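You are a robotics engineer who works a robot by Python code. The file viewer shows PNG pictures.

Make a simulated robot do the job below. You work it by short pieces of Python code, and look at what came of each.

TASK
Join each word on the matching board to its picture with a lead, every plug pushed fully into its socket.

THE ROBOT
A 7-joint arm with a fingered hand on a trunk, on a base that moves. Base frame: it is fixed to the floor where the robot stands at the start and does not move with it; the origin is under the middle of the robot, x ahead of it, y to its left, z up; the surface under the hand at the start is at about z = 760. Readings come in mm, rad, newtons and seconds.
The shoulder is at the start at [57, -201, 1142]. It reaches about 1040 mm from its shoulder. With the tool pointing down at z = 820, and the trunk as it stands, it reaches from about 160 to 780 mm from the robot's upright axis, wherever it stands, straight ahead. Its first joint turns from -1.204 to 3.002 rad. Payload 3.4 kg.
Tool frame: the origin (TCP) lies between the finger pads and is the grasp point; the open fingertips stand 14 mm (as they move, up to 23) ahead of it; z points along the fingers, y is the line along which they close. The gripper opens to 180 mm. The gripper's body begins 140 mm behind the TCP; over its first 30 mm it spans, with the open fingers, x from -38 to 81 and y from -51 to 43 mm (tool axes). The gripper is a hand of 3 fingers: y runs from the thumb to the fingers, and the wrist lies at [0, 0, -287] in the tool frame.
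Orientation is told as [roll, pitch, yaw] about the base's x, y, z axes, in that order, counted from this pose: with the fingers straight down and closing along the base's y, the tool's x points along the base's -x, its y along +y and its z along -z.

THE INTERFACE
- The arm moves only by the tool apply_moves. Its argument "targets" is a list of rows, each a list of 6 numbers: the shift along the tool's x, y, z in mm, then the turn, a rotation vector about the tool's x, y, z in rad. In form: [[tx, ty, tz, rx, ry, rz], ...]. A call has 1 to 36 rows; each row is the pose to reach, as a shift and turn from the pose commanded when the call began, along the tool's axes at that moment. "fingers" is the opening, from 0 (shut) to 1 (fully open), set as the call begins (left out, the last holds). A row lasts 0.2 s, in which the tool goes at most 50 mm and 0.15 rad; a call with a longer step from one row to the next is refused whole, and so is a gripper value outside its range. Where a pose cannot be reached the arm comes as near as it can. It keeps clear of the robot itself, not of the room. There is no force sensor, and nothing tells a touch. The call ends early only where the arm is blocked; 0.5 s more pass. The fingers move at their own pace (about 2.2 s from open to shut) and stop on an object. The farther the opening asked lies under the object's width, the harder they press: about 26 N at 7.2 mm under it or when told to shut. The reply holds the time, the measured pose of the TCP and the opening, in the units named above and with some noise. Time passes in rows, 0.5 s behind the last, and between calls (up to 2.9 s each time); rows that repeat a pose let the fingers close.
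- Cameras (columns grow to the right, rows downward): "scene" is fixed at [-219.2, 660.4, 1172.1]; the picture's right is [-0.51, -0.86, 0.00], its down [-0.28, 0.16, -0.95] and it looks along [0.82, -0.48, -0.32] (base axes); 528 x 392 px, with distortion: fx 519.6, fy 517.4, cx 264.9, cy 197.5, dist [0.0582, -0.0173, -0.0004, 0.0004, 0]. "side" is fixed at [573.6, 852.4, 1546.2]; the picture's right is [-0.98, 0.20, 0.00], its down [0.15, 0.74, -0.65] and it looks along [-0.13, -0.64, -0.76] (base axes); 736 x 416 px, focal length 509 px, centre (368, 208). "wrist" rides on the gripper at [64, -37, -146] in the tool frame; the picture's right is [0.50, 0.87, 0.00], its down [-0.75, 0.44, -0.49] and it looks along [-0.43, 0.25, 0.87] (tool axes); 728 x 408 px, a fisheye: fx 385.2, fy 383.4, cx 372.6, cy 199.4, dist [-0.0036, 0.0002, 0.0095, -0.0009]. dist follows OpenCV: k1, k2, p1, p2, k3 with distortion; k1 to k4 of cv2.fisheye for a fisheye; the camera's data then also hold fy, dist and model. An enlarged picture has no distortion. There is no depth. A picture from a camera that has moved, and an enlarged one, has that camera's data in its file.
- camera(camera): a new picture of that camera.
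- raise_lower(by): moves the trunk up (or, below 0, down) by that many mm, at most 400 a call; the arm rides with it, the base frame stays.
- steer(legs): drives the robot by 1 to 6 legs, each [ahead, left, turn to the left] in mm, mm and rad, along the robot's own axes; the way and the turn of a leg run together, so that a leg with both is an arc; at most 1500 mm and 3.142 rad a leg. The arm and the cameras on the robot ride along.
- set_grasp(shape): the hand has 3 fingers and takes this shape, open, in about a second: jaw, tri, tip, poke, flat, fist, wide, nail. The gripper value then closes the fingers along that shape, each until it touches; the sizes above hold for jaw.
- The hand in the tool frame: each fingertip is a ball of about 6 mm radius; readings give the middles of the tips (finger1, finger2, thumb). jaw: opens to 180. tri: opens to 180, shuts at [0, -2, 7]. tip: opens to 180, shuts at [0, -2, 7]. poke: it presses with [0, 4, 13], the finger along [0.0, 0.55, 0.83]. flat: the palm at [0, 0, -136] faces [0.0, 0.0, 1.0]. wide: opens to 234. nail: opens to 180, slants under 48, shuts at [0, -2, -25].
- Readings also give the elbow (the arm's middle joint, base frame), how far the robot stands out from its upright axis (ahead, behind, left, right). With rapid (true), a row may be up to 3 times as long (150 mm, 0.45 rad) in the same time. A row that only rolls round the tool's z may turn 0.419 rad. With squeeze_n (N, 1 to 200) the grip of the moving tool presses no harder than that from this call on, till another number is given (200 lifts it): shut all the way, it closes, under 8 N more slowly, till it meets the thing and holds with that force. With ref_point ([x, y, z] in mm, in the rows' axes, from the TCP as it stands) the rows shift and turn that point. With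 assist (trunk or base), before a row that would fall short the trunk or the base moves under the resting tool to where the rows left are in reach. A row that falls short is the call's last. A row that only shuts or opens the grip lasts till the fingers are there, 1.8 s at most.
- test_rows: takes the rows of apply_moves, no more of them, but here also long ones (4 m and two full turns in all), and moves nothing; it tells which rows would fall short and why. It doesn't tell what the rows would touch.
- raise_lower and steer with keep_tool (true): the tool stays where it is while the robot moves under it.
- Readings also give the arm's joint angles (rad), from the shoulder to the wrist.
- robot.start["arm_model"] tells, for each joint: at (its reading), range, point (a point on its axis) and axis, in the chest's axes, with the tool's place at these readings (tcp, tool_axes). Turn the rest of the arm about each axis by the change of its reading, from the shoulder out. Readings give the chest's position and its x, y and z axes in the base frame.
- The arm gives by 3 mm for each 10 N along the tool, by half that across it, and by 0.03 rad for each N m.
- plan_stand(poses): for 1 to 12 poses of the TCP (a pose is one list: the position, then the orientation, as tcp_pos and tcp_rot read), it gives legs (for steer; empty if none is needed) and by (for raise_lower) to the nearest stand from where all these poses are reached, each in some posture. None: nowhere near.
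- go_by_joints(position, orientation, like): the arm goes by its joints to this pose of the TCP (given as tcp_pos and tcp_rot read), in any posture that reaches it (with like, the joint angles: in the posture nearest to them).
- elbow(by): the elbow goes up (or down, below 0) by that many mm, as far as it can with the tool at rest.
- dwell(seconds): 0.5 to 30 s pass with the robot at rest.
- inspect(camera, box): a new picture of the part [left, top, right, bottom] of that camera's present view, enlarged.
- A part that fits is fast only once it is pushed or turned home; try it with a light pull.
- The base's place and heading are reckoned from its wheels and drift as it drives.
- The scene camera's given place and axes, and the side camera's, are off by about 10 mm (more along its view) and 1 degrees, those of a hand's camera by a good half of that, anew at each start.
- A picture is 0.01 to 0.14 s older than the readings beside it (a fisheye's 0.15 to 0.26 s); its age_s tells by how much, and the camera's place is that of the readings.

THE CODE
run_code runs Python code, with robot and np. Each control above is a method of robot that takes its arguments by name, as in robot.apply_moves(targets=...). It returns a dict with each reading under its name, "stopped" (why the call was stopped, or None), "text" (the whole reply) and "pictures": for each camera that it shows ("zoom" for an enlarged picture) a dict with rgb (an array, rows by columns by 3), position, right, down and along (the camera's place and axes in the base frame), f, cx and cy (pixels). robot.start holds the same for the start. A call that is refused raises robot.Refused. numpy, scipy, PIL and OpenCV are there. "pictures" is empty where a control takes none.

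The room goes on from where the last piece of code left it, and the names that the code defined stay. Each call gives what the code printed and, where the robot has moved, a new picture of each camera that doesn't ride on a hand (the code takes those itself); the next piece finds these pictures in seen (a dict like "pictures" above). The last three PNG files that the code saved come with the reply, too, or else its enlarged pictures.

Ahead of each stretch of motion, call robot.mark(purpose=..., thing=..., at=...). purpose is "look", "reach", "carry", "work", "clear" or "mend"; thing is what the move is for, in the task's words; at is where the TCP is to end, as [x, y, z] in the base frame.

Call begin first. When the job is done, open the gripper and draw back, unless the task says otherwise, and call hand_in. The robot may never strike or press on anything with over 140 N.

Request:
begin()

```text
The code runs in /workdir/runs/start0.
time: 0.0
tcp_pos: [339.9, 284.4, 1004.7]
tcp_rot: [0.001, 0.003, 0.0]
grip_width: 180.0
shape: jaw
fingertips: [[82.9, 48.2, 6.6], [-83.4, 48.0, 7.1], [0.2, -96.0, 6.5]]
joint angles: [2.251, -0.239, -1.532, 1.712, 2.096, -1.407, 0.347]
elbow: [365.0, -79.3, 1335.8]
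trunk travel left (down, up): [-250.0, 292.0]
robot x, y, heading: [-2.7, 1.2, -0.001]
stands out: [454.0, 255.0, 342.0, 272.0]
chest position: [40.4, -0.5, 1142.8]
chest axes: [[0.9919, 0.0, -0.1267], [0.0, 1.0, 0.0003], [0.1267, -0.0003, 0.9919]]
at 0 s; pictures: scene, side
```

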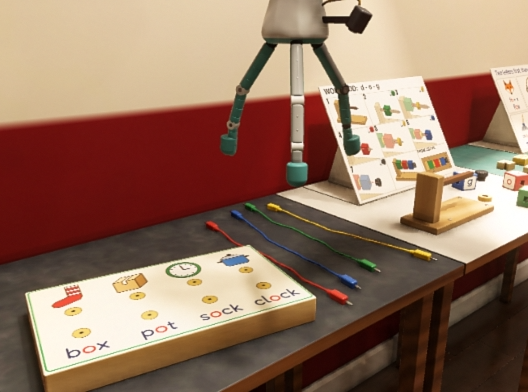

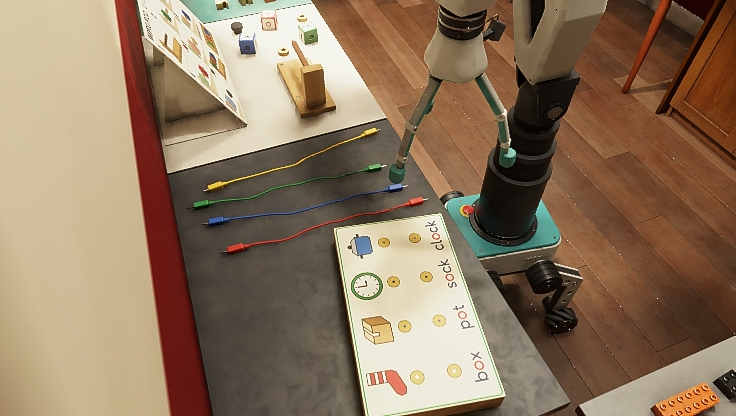

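```python
import numpy as np, cv2, json
from PIL import Image
print(robot.start.keys())
for k,v in robot.start.items():
    if k not in('pictures','text'): print(k,v)
for c,p in robot.start['pictures'].items():
    print(c,{k:v for k,v in p.items() if k!='rgb'})
w=robot.camera(camera='wrist')
print(w['text'])
print({k:v for k,v in w['pictures']['wrist'].items() if k!='rgb'})
Image.fromarray(w['pictures']['wrist']['rgb']).save('w0.png')
z1=robot.inspect(camera='side',box=[180,110,440,270])
z2=robot.inspect(camera='side',box=[320,200,520,416])
print({k:v for k,v in z1['pictures']['zoom'].items() if k!='rgb'}, z1['pictures']['zoom']['rgb'].shape)
Image.fromarray(z1['pictures']['zoom']['rgb']).save('z1.png')
Image.fromarray(z2['pictures']['zoom']['rgb']).save('z2.png')
```

```text
dict_keys(['stopped', 'text', 'time', 'tcp_pos', 'tcp_rot', 'grip_width', 'shape', 'fingertips', 'joint angles', 'elbow', 'trunk travel left (down, up)', 'robot x, y, heading', 'stands out', 'chest position', 'chest axes', 'pictures', 'arm_model'])
stopped None
time 0.0
tcp_pos [339.9, 284.4, 1004.7]
tcp_rot [0.001, 0.003, 0.0]
grip_width 180.0
shape jaw
fingertips [[82.9, 48.2, 6.6], [-83.4, 48.0, 7.1], [0.2, -96.0, 6.5]]
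joint angles [2.251, -0.239, -1.532, 1.712, 2.096, -1.407, 0.347]
elbow [365.0, -79.3, 1335.8]
trunk travel left (down, up) [-250.0, 292.0]
robot x, y, heading [-2.7, 1.2, -0.001]
stands out [454.0, 255.0, 342.0, 272.0]
chest position [40.4, -0.5, 1142.8]
chest axes [[0.9919, 0.0, -0.1267], [0.0, 1.0, 0.0003], [0.1267, -0.0003, 0.9919]]
arm_model {'at': [2.25217, -0.23841, -1.53205, 1.71287, 2.09562, -1.40621, 0.34715], 'range': [[-1.15192, 2.96706], [-0.40143, 2.56563], [-2.56563, 2.56563], [0.03491, 2.51327], [-2.86234, 2.86234], [-2.00713, 2.00713], [-3.00197, 3.00197]], 'point': [[16.3, -125.7, 0.3], [16.3, -200.6, 0.3], [103.2, -173.3, 71.2], [299.3, -78.5, 232.9], [286.9, 38.8, 228.5], [273.5, 285.5, 187.0], [280.5, 285.5, 132.5]], 'axis': [[0.0, -1.0, 0.0003], [0.6323, -0.0003, -0.7747], [0.7528, 0.2362, 0.6144], [-0.6247, -0.0374, 0.7799], [-0.3117, 0.9277, -0.2052], [0.9326, 0.3401, 0.1209], [0.1285, 0.0004, -0.9917]], 'slides': [False, False, False, False, False, False, False], 'tcp': [310.4, 285.6, -97.8], 'tool_axes': [[-0.9917, 0.0001, -0.1285], [0.0001, 1.0, 0.0004], [0.1285, 0.0004, -0.9917]]}
scene {'position': array([-219.2,  660.4, 1172.1]), 'right': array([-0.5078, -0.8615,  0.    ]), 'down': array([-0.2789,  0.1644, -0.9461]), 'along': array([ 0.8151, -0.4804, -0.3238]), 'f': 519.6, 'cx': 264.9, 'cy': 197.5, 'fy': 517.4, 'dist': array([ 0.0582, -0.0173, -0.0004,  0.0004,  0.    ]), 'model': 'radial', 'age_s': 0.032}
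wrist {'position': array([ 275.8,  248. , 1151.6]), 'right': array([-0.4987,  0.8668,  0.0015]), 'down': array([0.7554, 0.4337, 0.4911]), 'along': array([ 0.4251,  0.2461, -0.8711]), 'f': 385.2, 'cx': 372.6, 'cy': 199.4, 'fy': 383.4, 'dist': array([-0.0036,  0.0002,  0.0095, -0.0009]), 'model': 'fisheye', 'age_s': 0.174}
side {'position': array([ 573.6,  852.4, 1546.2]), 'right': array([-0.9798,  0.2001,  0.    ]), 'down': array([ 0.1514,  0.7414, -0.6537]), 'along': array([-0.1308, -0.6405, -0.7567]), 'f': 508.6, 'cx': 368.0, 'cy': 208.0, 'age_s': 0.045}
taken
{'position': array([ 275.8,  248. , 1151.6]), 'right': array([-0.4987,  0.8668,  0.0015]), 'down': array([0.7554, 0.4337, 0.4911]), 'along': array([ 0.4251,  0.2461, -0.8711]), 'f': 385.2, 'cx': 372.6, 'cy': 199.4, 'fy': 383.4, 'dist': array([-0.0036,  0.0002,  0.0095, -0.0009]), 'model': 'fisheye', 'age_s': 0.174}
{'position': array([ 573.6,  852.4, 1546.2]), 'right': array([-0.9798,  0.2001,  0.    ]), 'down': array([ 0.1514,  0.7414, -0.6537]), 'along': array([-0.1308, -0.6405, -0.7567]), 'f': 1322.2, 'cx': 518.8, 'cy': 254.8, 'age_s': 0.045} (416, 736, 3)
at 0 s; pictures: w0.png, z1.png, z2.png
```

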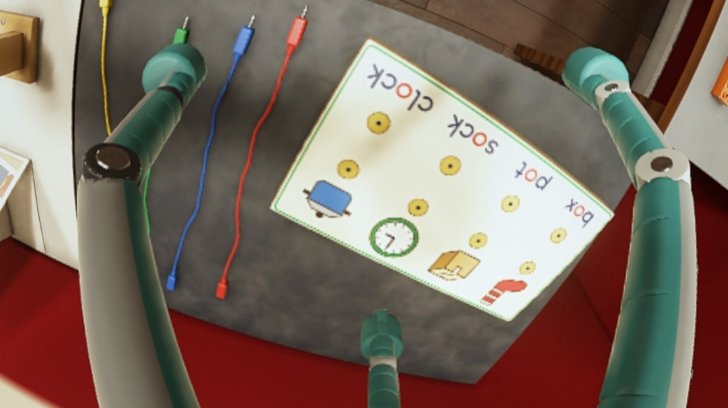

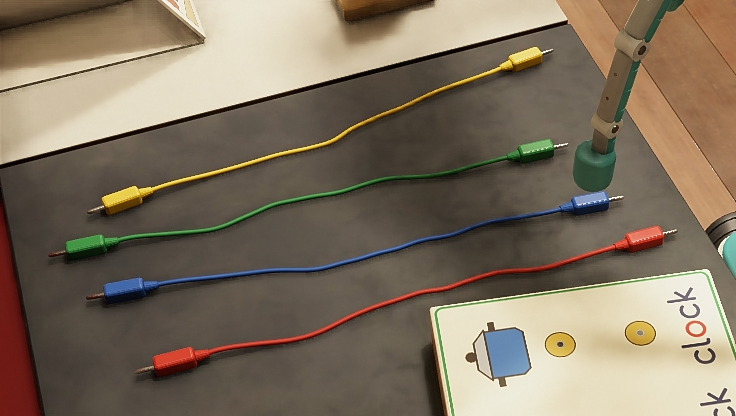

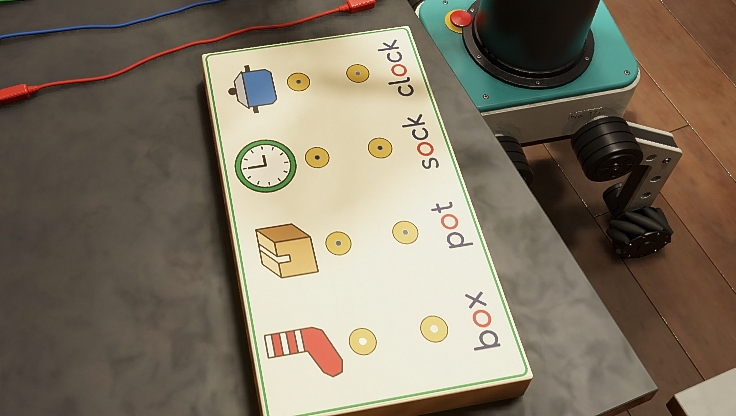

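```python
def zoom(cam,box,name=None):
    z=robot.inspect(camera=cam,box=[int(b) for b in box])['pictures']['zoom']
    if name: Image.fromarray(z['rgb']).save(name)
    return z
za=zoom('side',[350,120,450,220],'a.png')
zb=zoom('side',[180,175,290,260],'b.png')
zc=zoom('scene',[310,235,450,315],'c.png')
for z in (za,zb,zc): print({k:v for k,v in z.items() if k!='rgb'},z['rgb'].shape)
```

```text
{'position': array([ 573.6,  852.4, 1546.2]), 'right': array([-0.9798,  0.2001,  0.    ]), 'down': array([ 0.1514,  0.7414, -0.6537]), 'along': array([-0.1308, -0.6405, -0.7567]), 'f': 2115.6, 'cx': 234.9, 'cy': 366.1, 'age_s': 0.045} (416, 736, 3)
{'position': array([ 573.6,  852.4, 1546.2]), 'right': array([-0.9798,  0.2001,  0.    ]), 'down': array([ 0.1514,  0.7414, -0.6537]), 'along': array([-0.1308, -0.6405, -0.7567]), 'f': 2488.9, 'cx': 1018.9, 'cy': 161.5, 'age_s': 0.045} (416, 736, 3)
{'position': array([-219.2,  660.4, 1172.1]), 'right': array([-0.5078, -0.8615,  0.    ]), 'down': array([-0.2789,  0.1644, -0.9461]), 'along': array([ 0.8151, -0.4804, -0.3238]), 'f': 1977.6, 'cx': -171.3, 'cy': -98.7, 'age_s': 0.032} (393, 528, 3)
at 0 s; pictures: a.png, b.png, c.png
```

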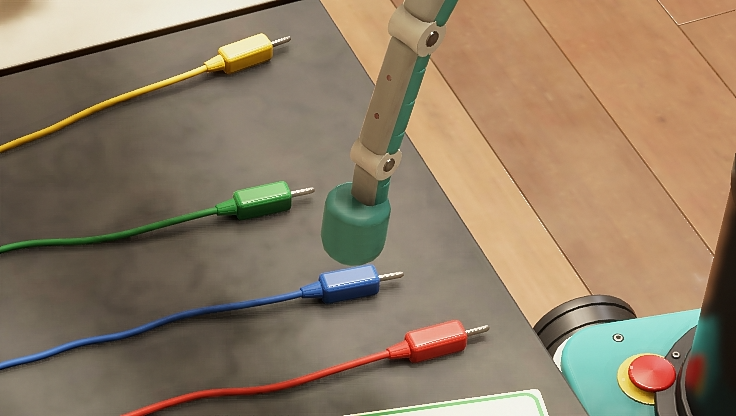

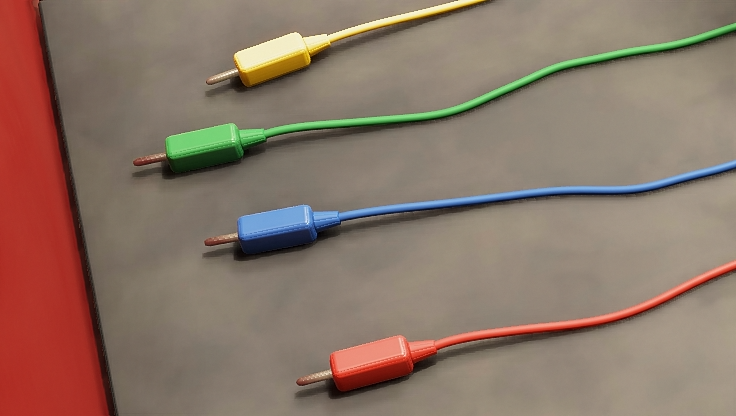

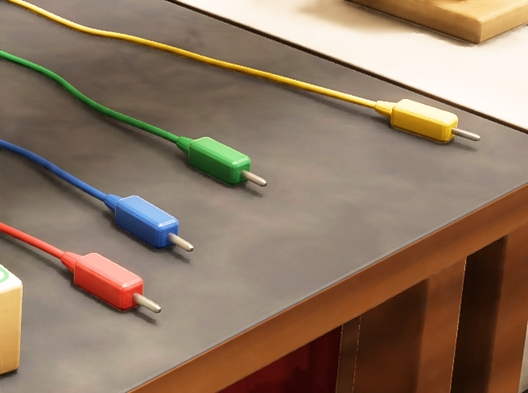

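```python
za=zoom('scene',[200,90,380,200],'a.png')
zb=zoom('side',[370,0,560,200],'b.png')
zc=zoom('wrist',[100,0,340,136],'c.png')
for z in (za,zb,zc): print({k:v for k,v in z.items() if k!='rgb'},z['rgb'].shape)
```

```text
{'position': array([-219.2,  660.4, 1172.1]), 'right': array([-0.5078, -0.8615,  0.    ]), 'down': array([-0.2789,  0.1644, -0.9461]), 'along': array([ 0.8151, -0.4804, -0.3238]), 'f': 1526.9, 'cx': 190.6, 'cy': 350.7, 'age_s': 0.032} (393, 528, 3)
{'position': array([ 573.6,  852.4, 1546.2]), 'right': array([-0.9798,  0.2001,  0.    ]), 'down': array([ 0.1514,  0.7414, -0.6537]), 'along': array([-0.1308, -0.6405, -0.7567]), 'f': 1057.8, 'cx': 166.2, 'cy': 432.6, 'age_s': 0.045} (416, 736, 3)
{'position': array([ 275.8,  248. , 1151.6]), 'right': array([-0.4987,  0.8668,  0.0015]), 'down': array([0.7554, 0.4337, 0.4911]), 'along': array([ 0.4251,  0.2461, -0.8711]), 'f': 824.6, 'cx': 798.6, 'cy': 726.4, 'age_s': 0.174} (728, 728, 3)
at 0 s; pictures: a.png, b.png, c.png
```

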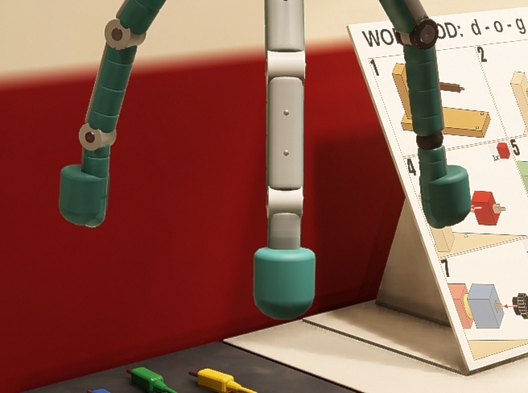

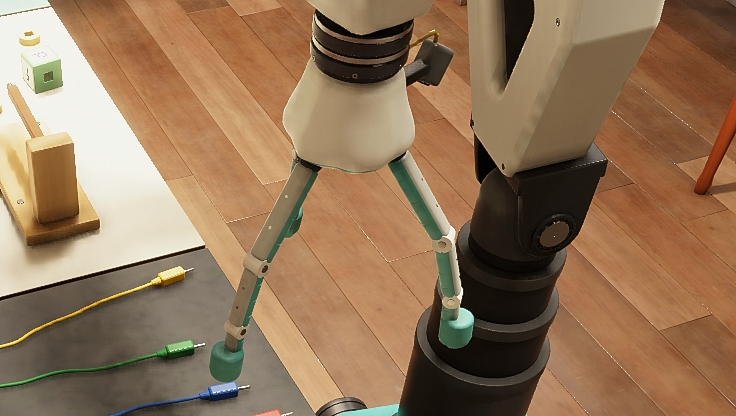

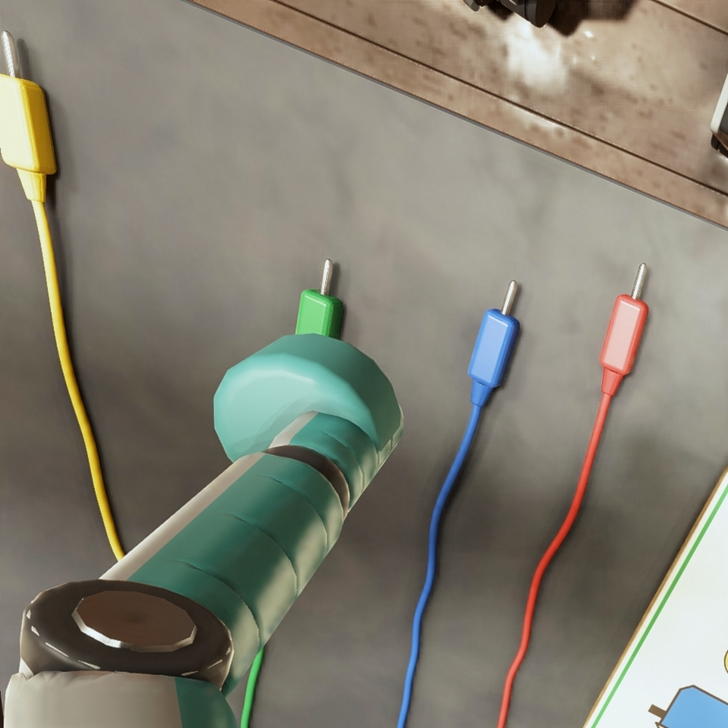

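```python
from scipy.spatial.transform import Rotation as Rot
R0=np.diag([-1.,1,-1])
def Rtool(rpy): return Rot.from_euler('xyz',rpy).as_matrix()@R0
def camR(p): return np.array([p['right'],p['down'],p['along']])
def proj(p,X):
    X=np.atleast_2d(X).astype(float); c=(X-p['position'])@camR(p).T
    m=p.get('model'); f=p['f']; fy=p.get('fy',f)
    if m=='fisheye':
        r=np.hypot(c[:,0],c[:,1]); th=np.arctan2(r,c[:,2]); k=p['dist']
        td=th*(1+k[0]*th**2+k[1]*th**4+k[2]*th**6+k[3]*th**8); s=td/np.maximum(r,1e-9)
        x,y=c[:,0]*s,c[:,1]*s
    else:
        x,y=c[:,0]/c[:,2],c[:,1]/c[:,2]
        if m=='radial':
            k1,k2,p1,p2,k3=p['dist']; r2=x*x+y*y; s=1+k1*r2+k2*r2**2+k3*r2**3
            x,y=x*s+2*p1*x*y+p2*(r2+2*x*x), y*s+p1*(r2+2*y*y)+2*p2*x*y
    return np.c_[f*x+p['cx'],fy*y+p['cy']]
s=robot.start
T=np.array(s['tcp_pos']);R=Rtool(s['tcp_rot'])
tips=np.array(s['fingertips'])@R.T+T
print(tips)
from PIL import ImageDraw
ims=[]
for i,t in enumerate(tips):
    uv=proj(s['pictures']['scene'],t)[0]
    z=zoom('scene',[uv[0]-44,uv[1]-45,uv[0]+44,uv[1]+21])
    q=proj(z,t)[0]; d=(t-z['position'])@z['along']
    print(i,q,z['f'],d,z['f']/d,z['cx'],z['cy'])
    im=Image.fromarray(z['rgb']); dr=ImageDraw.Draw(im); r=6*z['f']/d
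    dr.ellipse([q[0]-r,q[1]-r,q[0]+r,q[1]+r],outline='yellow')
    ims.append(np.array(im))
Image.fromarray(np.hstack(ims)).save('a.png')
ims=[]
for i,t in enumerate(tips[:2]):
    uv=proj(s['pictures']['side'],t)[0]
    z=zoom('side',[uv[0]-61,uv[1]-45,uv[0]+61,uv[1]+24])
    q=proj(z,t)[0]; d=(t-z['position'])@z['along']
    print(i,q,z['f'],d,z['f']/d,z['cx'],z['cy'])
    im=Image.fromarray(z['rgb']); dr=ImageDraw.Draw(im); r=6*z['f']/d
    dr.ellipse([q[0]-r,q[1]-r,q[0]+r,q[1]+r],outline='yellow')
    ims.append(np.array(im))
Image.fromarray(np.hstack(ims)).save('b.png')
ims=[]
for i,t in enumerate(tips):
    uv=proj(s['pictures']['wrist'],t)[0]
    z=zoom('wrist',[uv[0]-55,uv[1]-55,uv[0]+55,uv[1]+55])
    q=proj(z,t)[0]; d=(t-z['position'])@z['along']
    print(i,uv,q,z['f'],d,z['f']/d,z['cx'],z['cy'],z['rgb'].shape,z['along'])
    im=Image.fromarray(z['rgb']); dr=ImageDraw.Draw(im)
    ring=np.array([t+6*(np.cos(a)*R[:,0]+np.sin(a)*R[:,1]) for a in np.linspace(0,6.3,30)])
    dr.line([tuple(x) for x in proj(z,ring)],fill='yellow')
    ims.append(np.array(im.resize((500,int(500*im.size[1]/im.size[0])))))
h=max(i.shape[0] for i in ims)
Image.fromarray(np.hstack([np.pad(i,((0,h-i.shape[0]),(0,0),(0,0))) for i in ims])).save('c.png')
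```

```text
[[256.98071769 332.6065759  998.3969324 ]
 [423.27846874 332.407076   997.39783565]
 [339.68021294 188.406548   998.10463295]]
0 [270.02487708 269.19081464] 3080.1 601.8519172147749 5.117704059586547 62.3 383.6
1 [264.48436819 272.66565143] 3087.7 737.8205613784166 4.184892860984348 447.3 556.5
2 [267.7068434  268.33788675] 3083.9 738.6286157600329 4.175169949009806 -245.1 555.8
0 [373.6934664  274.37088179] 3066.1 788.8640715144437 3.8867279049909946 -427.8 566.7
1 [371.80654086 272.56166583] 3066.1 767.9961218739109 3.9923378682156816 199.2 470.3
0 [563.86804919  77.64092487] [318.36130845 408.25384359] 1649.2 146.2767936029827 11.274515658828138 -611.7 1003.1 (728, 728, 3) [ 0.4251  0.2461 -0.8711]
1 [371.55054514 322.21857884] [367.9906706  343.35269213] 2235.2 217.79118382999366 10.263041692930885 374.3 -398.5 (728, 728, 3) [ 0.4251  0.2461 -0.8711]
2 [178.85474909  77.41782141] [420.02995267 408.56164179] 1624.6 146.19934422291854 11.112224946254745 1350.6 997.2 (728, 728, 3) [ 0.4251  0.2461 -0.8711]
at 0 s; pictures: a.png, b.png, c.png
```

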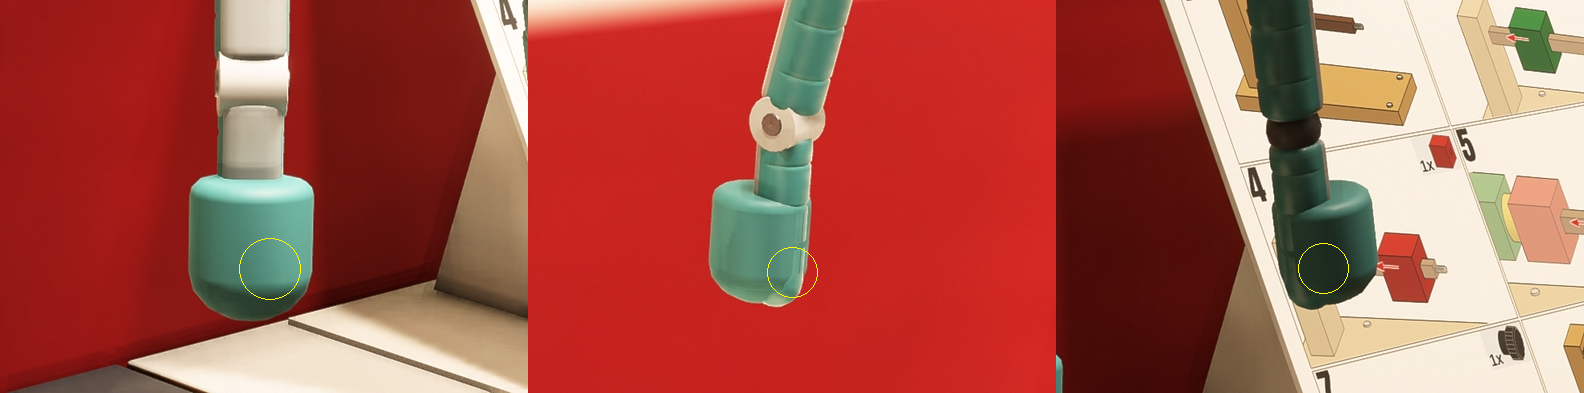

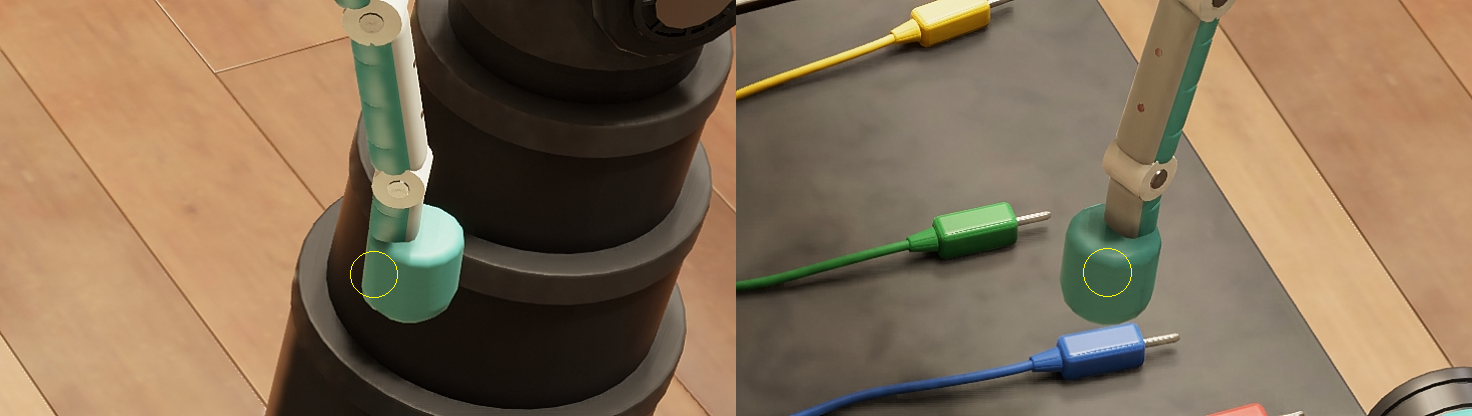

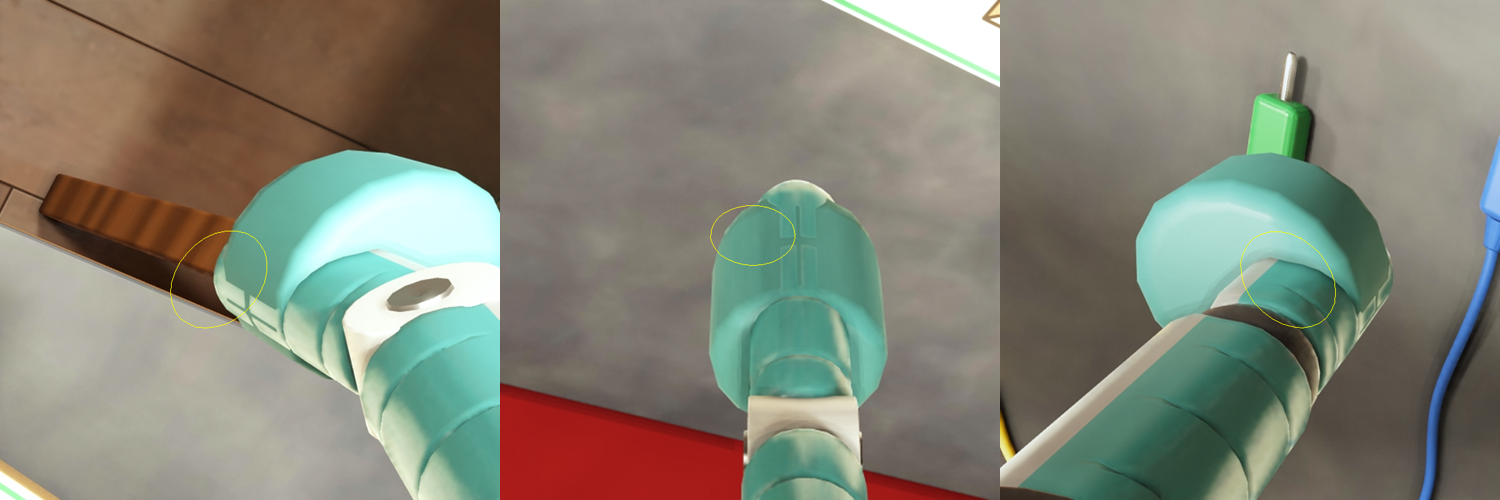

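```python
def ray(p,uv):
    uv=np.atleast_2d(uv).astype(float); m=p.get('model'); f=p['f']; fy=p.get('fy',f)
    x=(uv[:,0]-p['cx'])/f; y=(uv[:,1]-p['cy'])/fy
    if m=='fisheye':
        td=np.hypot(x,y); th=td.copy(); k=p['dist']
        for _ in range(20): th=td/(1+k[0]*th**2+k[1]*th**4+k[2]*th**6+k[3]*th**8)
        s=np.sin(th)/np.maximum(td,1e-9); c=np.c_[x*s,y*s,np.cos(th)]
    elif m=='radial':
        u=cv2.undistortPoints(np.c_[x,y].reshape(-1,1,2),np.eye(3),np.array(p['dist'])).reshape(-1,2); c=np.c_[u,np.ones(len(u))]
    else: c=np.c_[x,y,np.ones(len(x))]
    c/=np.linalg.norm(c,axis=1)[:,None]
    return c@camR(p)
def onz(p,uv,z):
    d=ray(p,uv); return p['position']+d*((z-p['position'][2])/d[:,2])[:,None]
def tri(obs):
    A=np.zeros((3,3));b=np.zeros(3)
    for p,uv in obs:
        d=ray(p,uv)[0]; M=np.eye(3)-np.outer(d,d); A+=M; b+=M@p['position']
    return np.linalg.solve(A,b)
P0=robot.start['pictures']
# rough pixel places: words box,pot,sock,clock ; pictures sock,box,clock,pot
sn=['Wbox','Wpot','Wsock','Wclock','Psock','Pbox','Pclock','Ppot']
side=[(454,371),(439,321),(426,277),(415,238),(418,377),(404,326),(393,282),(384,243)]
scene=[(82,333),(149,315),(209,299),(264,285),(73,311),(137,296),(195,282),(246,270)]
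wr=[(558,235),(511,203),(450,165),(378,122),(528,268),(478,241),(418,207),(348,169)]
S0={}
for n,a,b,c in zip(sn,side,scene,wr):
    S0[n]=tri([(P0['side'],a),(P0['scene'],b),(P0['wrist'],c)]); print(n,S0[n].round(1))
pn=['Rn','Bn','Gn','Yn','Rf','Bf','Gf','Yf']
side=[(417,202),(395,188),(375,168),(371,131),(235,248),(216,220),(201,204),(215,186)]
scene=[(338,297),(349,281),(367,265),(422,254),(213,226),(237,215),(251,207),(274,207)]
G0={}
for n,a,b in zip(pn,side,scene):
    G0[n]=tri([(P0['side'],a),(P0['scene'],b)]); print(n,G0[n].round(1))
def zat(cam,X,p=None,k=6):
    p=p or P0[cam]; uv=proj(p,X)[0]; H,W=p['rgb'].shape[:2]
    if cam=='wrist': hw=hh=34
    else: hw,hh=W/k/2,H/k/2
    u=np.clip(uv[0],hw,W-hw-1); v=np.clip(uv[1],hh,H-hh-1)
    return zoom(cam,[round(u-hw),round(v-hh),round(u+hw),round(v+hh)])
Z0={}
for cam in ('side','scene','wrist'):
    for n,X in {**S0,**G0}.items():
        Z0[cam,n]=zat(cam,X)
def crop(z,X,h,scale=1):
    uv=proj(z,X)[0]; im=Image.fromarray(z['rgb']).crop((int(uv[0]-h),int(uv[1]-h),int(uv[0]+h),int(uv[1]+h)))
    return np.array(im.resize((int(2*h*scale),)*2,Image.LANCZOS))
rows=[np.hstack([cv2.resize(crop(Z0[cam,n],S0[n],h),(200,200),interpolation=cv2.INTER_CUBIC) for n in sn]) for cam,h in(('side',80),('scene',80),('wrist',200))]
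Image.fromarray(np.vstack(rows)).save('a.png')
print([ (Z0[c,'Wbox']['f'],Z0[c,'Wbox']['rgb'].shape) for c in ('side','scene','wrist')])
```

```text
Wbox [380.9 568.8 799.5]
Wpot [378.5 483.6 799.4]
Wsock [376.5 397.2 798.9]
Wclock [373.4 310.4 798.8]
Psock [437.8 567.7 801. ]
Pbox [437.1 481.5 799.4]
Pclock [434.6 395.  798.3]
Ppot [431.9 309.3 797.6]
Rn [337.8 199.  765.9]
Bn [372.2 149.6 764.1]
Gn [401.4  85.1 765.4]
Yn [385.9 -33.2 766.3]
Rf [706.6 239.8 763.7]
Bf [741.4 163.9 763.5]
Gf [771.3 112.6 762.9]
Yf [742.7  67.7 763.6]
[(3066.1, (416, 736, 3)), (3141.3, (393, 528, 3)), (2715.7, (728, 728, 3))]
at 0 s; pictures: a.png
```

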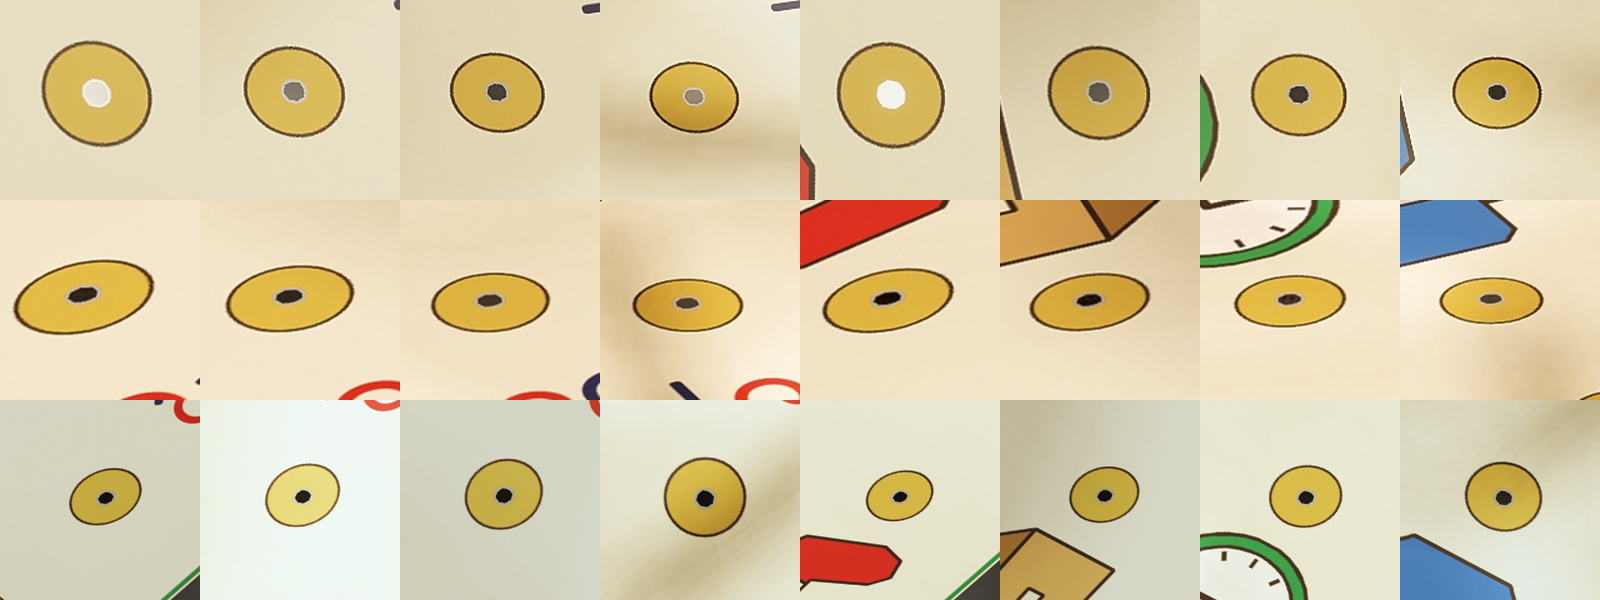

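```python
from scipy.ndimage import map_coordinates, gaussian_filter
from scipy.optimize import least_squares
def ringfit(z,X,r0=11.6,win=2.8,minfrac=0.3,dbg=False):
    g=gaussian_filter(z['rgb'].astype(float)[...,:2].mean(2),0.8)
    c=np.array(X,float); r=r0
    for it,wn in enumerate((win,1.5,1.0)):
        an=np.linspace(0,2*np.pi,120,endpoint=False); rs=r+np.linspace(-wn,wn,61); pts=[];dep=[]
        for a in an:
            Q=c+np.outer(rs,[np.cos(a),np.sin(a),0]); uv=proj(z,Q)
            v=map_coordinates(g,[uv[:,1],uv[:,0]],order=1,mode='nearest')
            i=np.argmin(v)
            if i<4 or i>56: continue
            d=min(v[:i].max(),v[i:].max())-v[i]
            if d<25: continue
            w=np.clip(v[i]+0.5*d-v,0,None); w[np.abs(rs-rs[i])>0.8]=0
            pts.append((Q*w[:,None]).sum(0)/w.sum())
        if len(pts)<120*minfrac: return None
        pts=np.array(pts)
        s=least_squares(lambda p:np.hypot(pts[:,0]-p[0],pts[:,1]-p[1])-p[2],[c[0],c[1],r],loss='cauchy',f_scale=0.15)
        c[:2]=s.x[:2]; r=s.x[2]
    return dict(uv=proj(z,c)[0],c=c,r=r,n=len(pts),res=np.median(np.abs(s.fun)))
SO={}
for cam in ('side','scene','wrist'):
    for n in sn:
        o=ringfit(Z0[cam,n],S0[n]); SO[cam,n]=o
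        print(cam,n,o['c'].round(2),round(o['r'],2),o['n'],round(o['res'],3))
for cam,fn,h in (('side','a.png',110),('scene','b.png',110),('wrist','c.png',300)):
    t=[cv2.resize(crop(Z0[cam,n],G0[n],h),(400,400),interpolation=cv2.INTER_CUBIC) for n in pn]
    Image.fromarray(np.vstack([np.hstack(t[:4]),np.hstack(t[4:])])).save(fn)
```

```text
side Wbox [381.38 566.88 799.54] 10.65 120 0.012
side Wpot [379.17 481.01 799.36] 10.63 120 0.01
side Wsock [376.84 394.87 798.86] 10.64 120 0.013
side Wclock [374.62 308.87 798.76] 10.63 120 0.011
side Psock [439.62 566.   801.  ] 10.57 120 0.028
side Pbox [437.06 479.6  799.38] 10.6 120 0.027
side Pclock [434.66 393.12 798.3 ] 10.62 120 0.025
side Ppot [432.42 306.6  797.61] 10.61 120 0.025
scene Wbox [383.73 570.95 799.54] 10.65 120 0.054
scene Wpot [380.19 484.95 799.36] 10.63 120 0.055
scene Wsock [377.28 398.97 798.86] 10.59 120 0.058
scene Wclock [373.58 313.45 798.76] 10.56 120 0.072
scene Psock [439.12 569.58 801.  ] 10.55 120 0.076
scene Pbox [438.16 483.25 799.38] 10.54 120 0.086
scene Pclock [436.06 396.85 798.3 ] 10.56 120 0.081
scene Ppot [433.42 310.71 797.61] 10.53 120 0.091
wrist Wbox [379.24 569.16 799.54] 10.68 120 0.015
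wrist Wpot [376.86 483.01 799.36] 10.68 120 0.014
wrist Wsock [374.57 397.08 798.86] 10.68 120 0.013
wrist Wclock [372.17 311.02 798.76] 10.66 120 0.012
wrist Psock [436.61 566.1  801.  ] 10.58 120 0.047
wrist Pbox [434.85 481.29 799.38] 10.62 120 0.045
wrist Pclock [432.84 395.66 798.3 ] 10.64 120 0.038
wrist Ppot [430.65 309.62 797.61] 10.64 120 0.035
at 0 s; pictures: a.png, b.png, c.png
```

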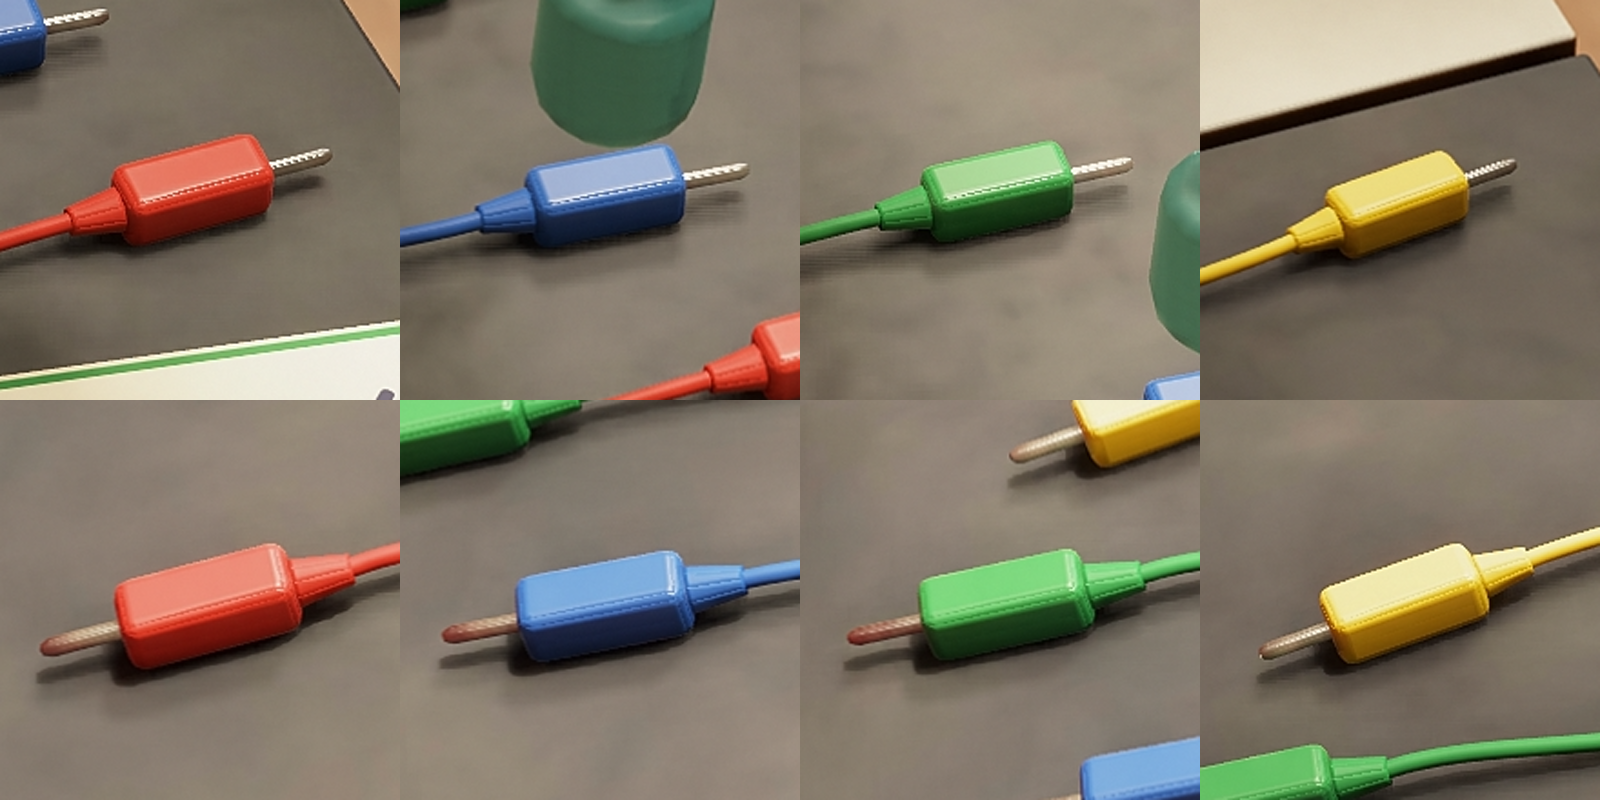

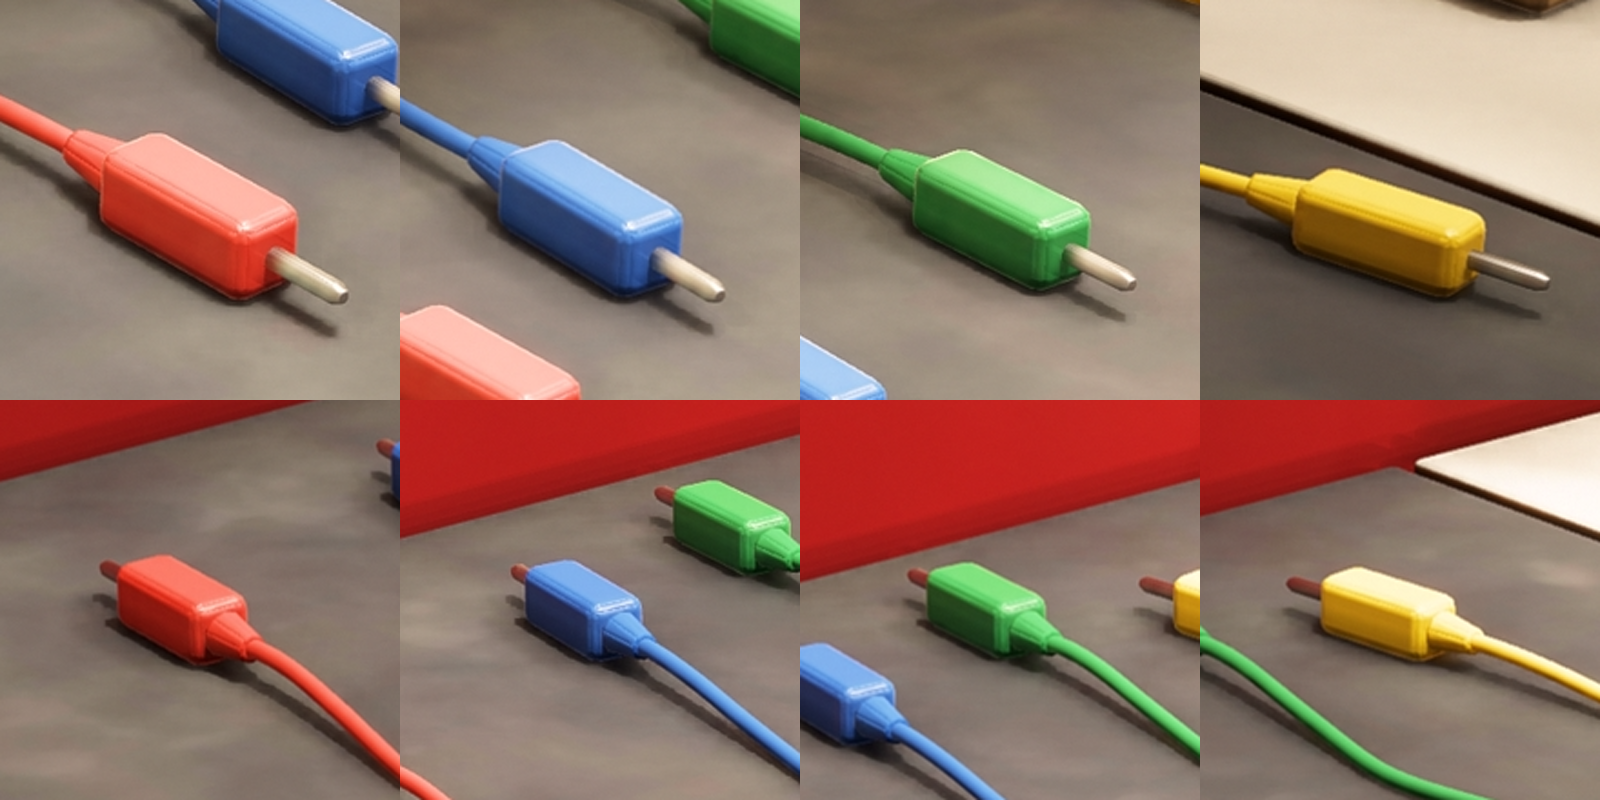

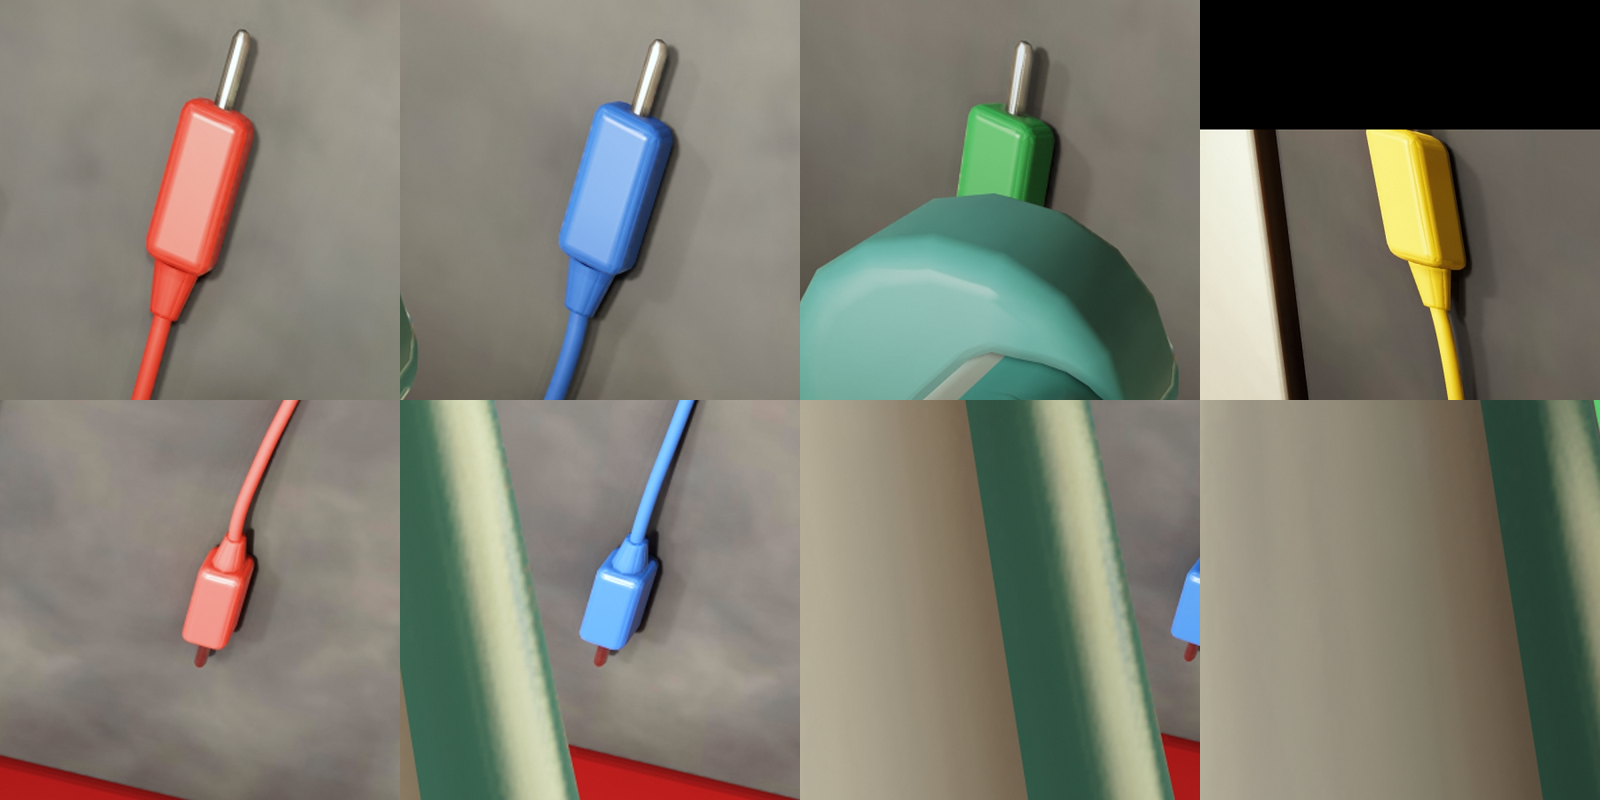

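```python
from scipy.spatial import ConvexHull
def rv(v): return Rot.from_rotvec(v).as_matrix()
CAL={'side':np.zeros(6),'scene':np.zeros(6),'wrist':np.zeros(6)}
def fix(z,cam,cal=None):
    c=(cal or CAL)[cam]; Rc=camR(z); q=dict(z)
    q['position']=z['position']+Rc.T@c[:3]; Rn=rv(c[3:])@Rc
    u,_,vt=np.linalg.svd(Rn); Rn=u@vt
    q['right'],q['down'],q['along']=Rn; return q
DIM=dict(W=14.,L=32.,rho=2.,pl=16.,pr=2.,cl=11.,c0=5.,c1=3.)
# plug frame: origin body centre, x toward pin, z top face
def sph(n=14):
    i=np.arange(n*n)+.5; ph=np.arccos(1-2*i/(n*n)); th=np.pi*(1+5**.5)*i
    return np.c_[np.cos(th)*np.sin(ph),np.sin(th)*np.sin(ph),np.cos(ph)]
def prims(D):
    a=D['L']/2-D['rho'];b=D['W']/2-D['rho']
    body=np.array([[i*a,j*b,k*b,D['rho']] for i in(-1,1) for j in(-1,1) for k in(-1,1)])
    pin=np.array([[D['L']/2-2,0,0,D['pr']],[D['L']/2+D['pl']-D['pr'],0,0,D['pr']]])
    an=np.linspace(0,2*np.pi,16,endpoint=False)
    cone=np.vstack([np.c_[np.full(16,x),r*np.cos(an),r*np.sin(an),np.zeros(16)] for x,r in((-D['L']/2,D['c0']),(-D['L']/2-D['cl'],D['c1']))])
    return dict(body=body,pin=pin,cone=cone)
def xf(P,Rm,t): return np.c_[P[:,:3]@Rm.T+t,P[:,3]]
def support(z,P,N):
    # P spheres (x,y,z,r) in base ; N image normals ; exact tangent of projected ellipses (1st order)
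    c=(P[:,:3]-z['position'])@camR(z).T; x=c[:,:2]/c[:,2:]; uv=x*z['f']+[z['cx'],z['cy']]
    nx=N@x.T
    return (N@uv.T+z['f']*(P[:,3]/c[:,2])[None]*np.sqrt(1+nx**2)).max(1)
SP=sph(9)
def outline(z,P,step=4):
    X=np.vstack([p[:3]+p[3]*SP if p[3]>0 else p[None,:3] for p in P]); uv=proj(z,X)
    h=uv[ConvexHull(uv).vertices]; pts=[];ns=[]
    h2=np.vstack([h,h[:1]]); L=np.r_[0,np.cumsum(np.linalg.norm(np.diff(h2,axis=0),axis=1))]
    s=np.arange(0,L[-1],step); pts=np.c_[np.interp(s,L,h2[:,0]),np.interp(s,L,h2[:,1])]
    i=np.clip(np.searchsorted(L,s,side='right')-1,0,len(h)-1); d=h2[i+1]-h2[i]; d/=np.linalg.norm(d,axis=1)[:,None]
    ns=np.c_[d[:,1],-d[:,0]]
    return pts,ns,h
def inside(h,pts,m=0):
    d=np.roll(h,-1,0)-h; d/=np.linalg.norm(d,axis=1)[:,None]; n=np.c_[d[:,1],-d[:,0]]
    return ((pts[:,None]-h[None])*n[None]).sum(2).max(1)<m
def score(rgb,col):
    f=rgb.astype(float); r,g,b=f[...,0],f[...,1],f[...,2]; s=f.max(2)+25
    if col=='R': return (r-np.maximum(g,b))/s
    if col=='B': return (b-r)/s
    if col=='G': return (g-np.maximum(r,b))/s
    if col=='Y': return (np.minimum(r,g)-b)/s
    if col=='T': return (g-r)/s
def edges(z,P,col,win,others=(),thr=0.10,step=4):
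    pts,ns,h=outline(z,P,step); ok=np.ones(len(pts),bool)
    for O in others: ok&=~inside(outline(z,O)[2],pts,3)
    H,W=z['rgb'].shape[:2]; ok&=(pts[:,0]>win+4)&(pts[:,0]<W-win-4)&(pts[:,1]>win+4)&(pts[:,1]<H-win-4)
    pts,ns=pts[ok],ns[ok]
    if len(pts)==0: return np.zeros((0,2)),np.zeros((0,2))
    t=np.arange(-win-3,win+3.01,.5); Q=pts[:,None]+t[None,:,None]*ns[:,None]
    if col=='M':
        g=gaussian_filter(z['rgb'].astype(float),(.7,.7,0))
        v=np.stack([map_coordinates(g[...,k],[Q[...,1]-.5,Q[...,0]-.5],order=1) for k in range(3)],-1)
        d=np.linalg.norm(v[:,:-4]-v[:,4:],axis=2)/255; tt=t[2:-2]; thr=0.07
    else:
        g=gaussian_filter(score(z['rgb'],col),.7); v=map_coordinates(g,[Q[...,1]-.5,Q[...,0]-.5],order=1)
        d=v[:,:-6]-v[:,6:]; tt=t[3:-3]
    i=np.argmax(d*np.exp(-(tt/(1.5*win))**2/2),1); m=d[np.arange(len(i)),i]
    w=np.clip(d-.6*m[:,None],0,None)*(np.abs(tt[None]-tt[i][:,None])<3); off=(w*tt).sum(1)/np.maximum(w.sum(1),1e-9)
    k=m>thr
    return (pts+off[:,None]*ns)[k],ns[k]
def plugR(yaw): return rv([0,0,yaw])
yaw0={'Rn':np.pi+.1,'Bn':np.pi,'Gn':np.pi,'Yn':np.pi+.35,'Rf':.1,'Bf':0,'Gf':0,'Yf':.2}
# per picture fit first (x,y,yaw at fixed z) to get edge points
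def fit_one(z,col,Rm,t,dof,wins=(16,10,6,4,3),D=None,occ=(),parts=('body','cone')):
    D=D or DIM; pr=prims(D); x=np.zeros(6)
    for win in wins:
        Rn,tn=rv(x[3:])@Rm,t+x[:3]; Pw={k:xf(v,Rn,tn) for k,v in pr.items()}
        E={k:edges(z,Pw[k],col if k!='pin' else 'M',win,[Pw[j] for j in Pw if j!=k]+list(occ)) for k in parts}
        def f(p):
            y=np.zeros(6);y[dof]=p
            return np.concatenate([(e*n).sum(1)-support(z,xf(pr[k],rv(y[3:])@Rm,t+y[:3]),n) for k,(e,n) in E.items() if len(e)])
        s=least_squares(f,x[dof],loss='soft_l1',f_scale=1.,x_scale=np.array([1,1,1,.03,.03,.03])[dof]); x[dof]=s.x
    return rv(x[3:])@Rm,t+x[:3],E,np.median(np.abs(s.fun))
def draw(z,Ps,E=None,X=None,h=110,size=400):
    k=size/(2*h); uv=proj(z,X)[0]; o=np.floor(uv-h)
    im=Image.fromarray(z['rgb']).crop((int(o[0]),int(o[1]),int(o[0])+2*h,int(o[1])+2*h)).resize((size,size),Image.BICUBIC); dr=ImageDraw.Draw(im)
    for P in Ps:
        hh=outline(z,P)[2]; hh=(np.vstack([hh,hh[:1]])-o)*k; dr.line([tuple(a) for a in hh],fill='white')
    for e,n in (E or {}).values():
        for a in (e-o)*k: dr.ellipse([a[0]-1,a[1]-1,a[0]+1,a[1]+1],fill='magenta')
    return np.array(im)
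PE={};tiles=[]
for cam,h in (('side',110),('scene',110),('wrist',300)):
    for n in pn:
        if cam=='wrist' and n in('Gn','Gf','Yf'): continue
        z=Z0[cam,n]
        Rm,t,E,res=fit_one(z,n[0],plugR(yaw0[n]),G0[n],[0,1,5],wins=(16,10,6,5,5) if cam!='wrist' else (35,20,12,8,8))
        PE[cam,n]=(Rm,t,E); print(cam,n,t.round(1),round(np.arctan2(Rm[1,0],Rm[0,0]),3),round(res,2))
        tiles.append(draw(z,[xf(v,Rm,t) for v in prims(DIM).values()],E,t,h,300))
tiles+= [tiles[0]*0]*(24-len(tiles))
Image.fromarray(np.vstack([np.hstack(tiles[i:i+6]) for i in range(0,24,6)])).save('a.png')
```

```text
side Rn [338.1 196.2 765.9] -3.041 3.58
side Bn [372.  148.9 764.1] -3.142 3.24
side Gn [400.5  83.2 765.4] -3.141 3.29
side Yn [386.2 -33.6 766.3] -2.791 2.68
side Rf [706.  240.9 763.7] 0.1 3.63
side Bf [741.3 164.4 763.5] -0.0 3.86
side Gf [771.2 112.7 762.9] 0.0 3.25
side Yf [742.6  68.  763.6] 0.2 3.05
scene Rn [337.5 200.7 765.9] -3.04 0.96
scene Bn [371.3 153.8 764.1] -3.138 3.71
scene Gn [397.7  89.9 765.4] -3.137 3.69
scene Yn [379.2 -23.7 766.3] -2.785 3.86
scene Rf [703.1 244.5 763.7] 0.104 2.38
scene Bf [738.  168.8 763.5] 0.003 2.95
scene Gf [771.1 117.  762.9] 0.003 3.08
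scene Yf [739.3  72.8 763.6] 0.087 1.73
wrist Rn [337.2 198.3 765.9] -3.042 5.49
wrist Bn [370.3 151.9 764.1] -3.139 5.67
wrist Yn [381.6 -31.2 766.3] -2.787 2.35
wrist Rf [706.3 244.2 763.7] 0.104 2.06
wrist Bf [741.6 167.9 763.5] 0.003 3.4
at 0 s; pictures: a.png
```

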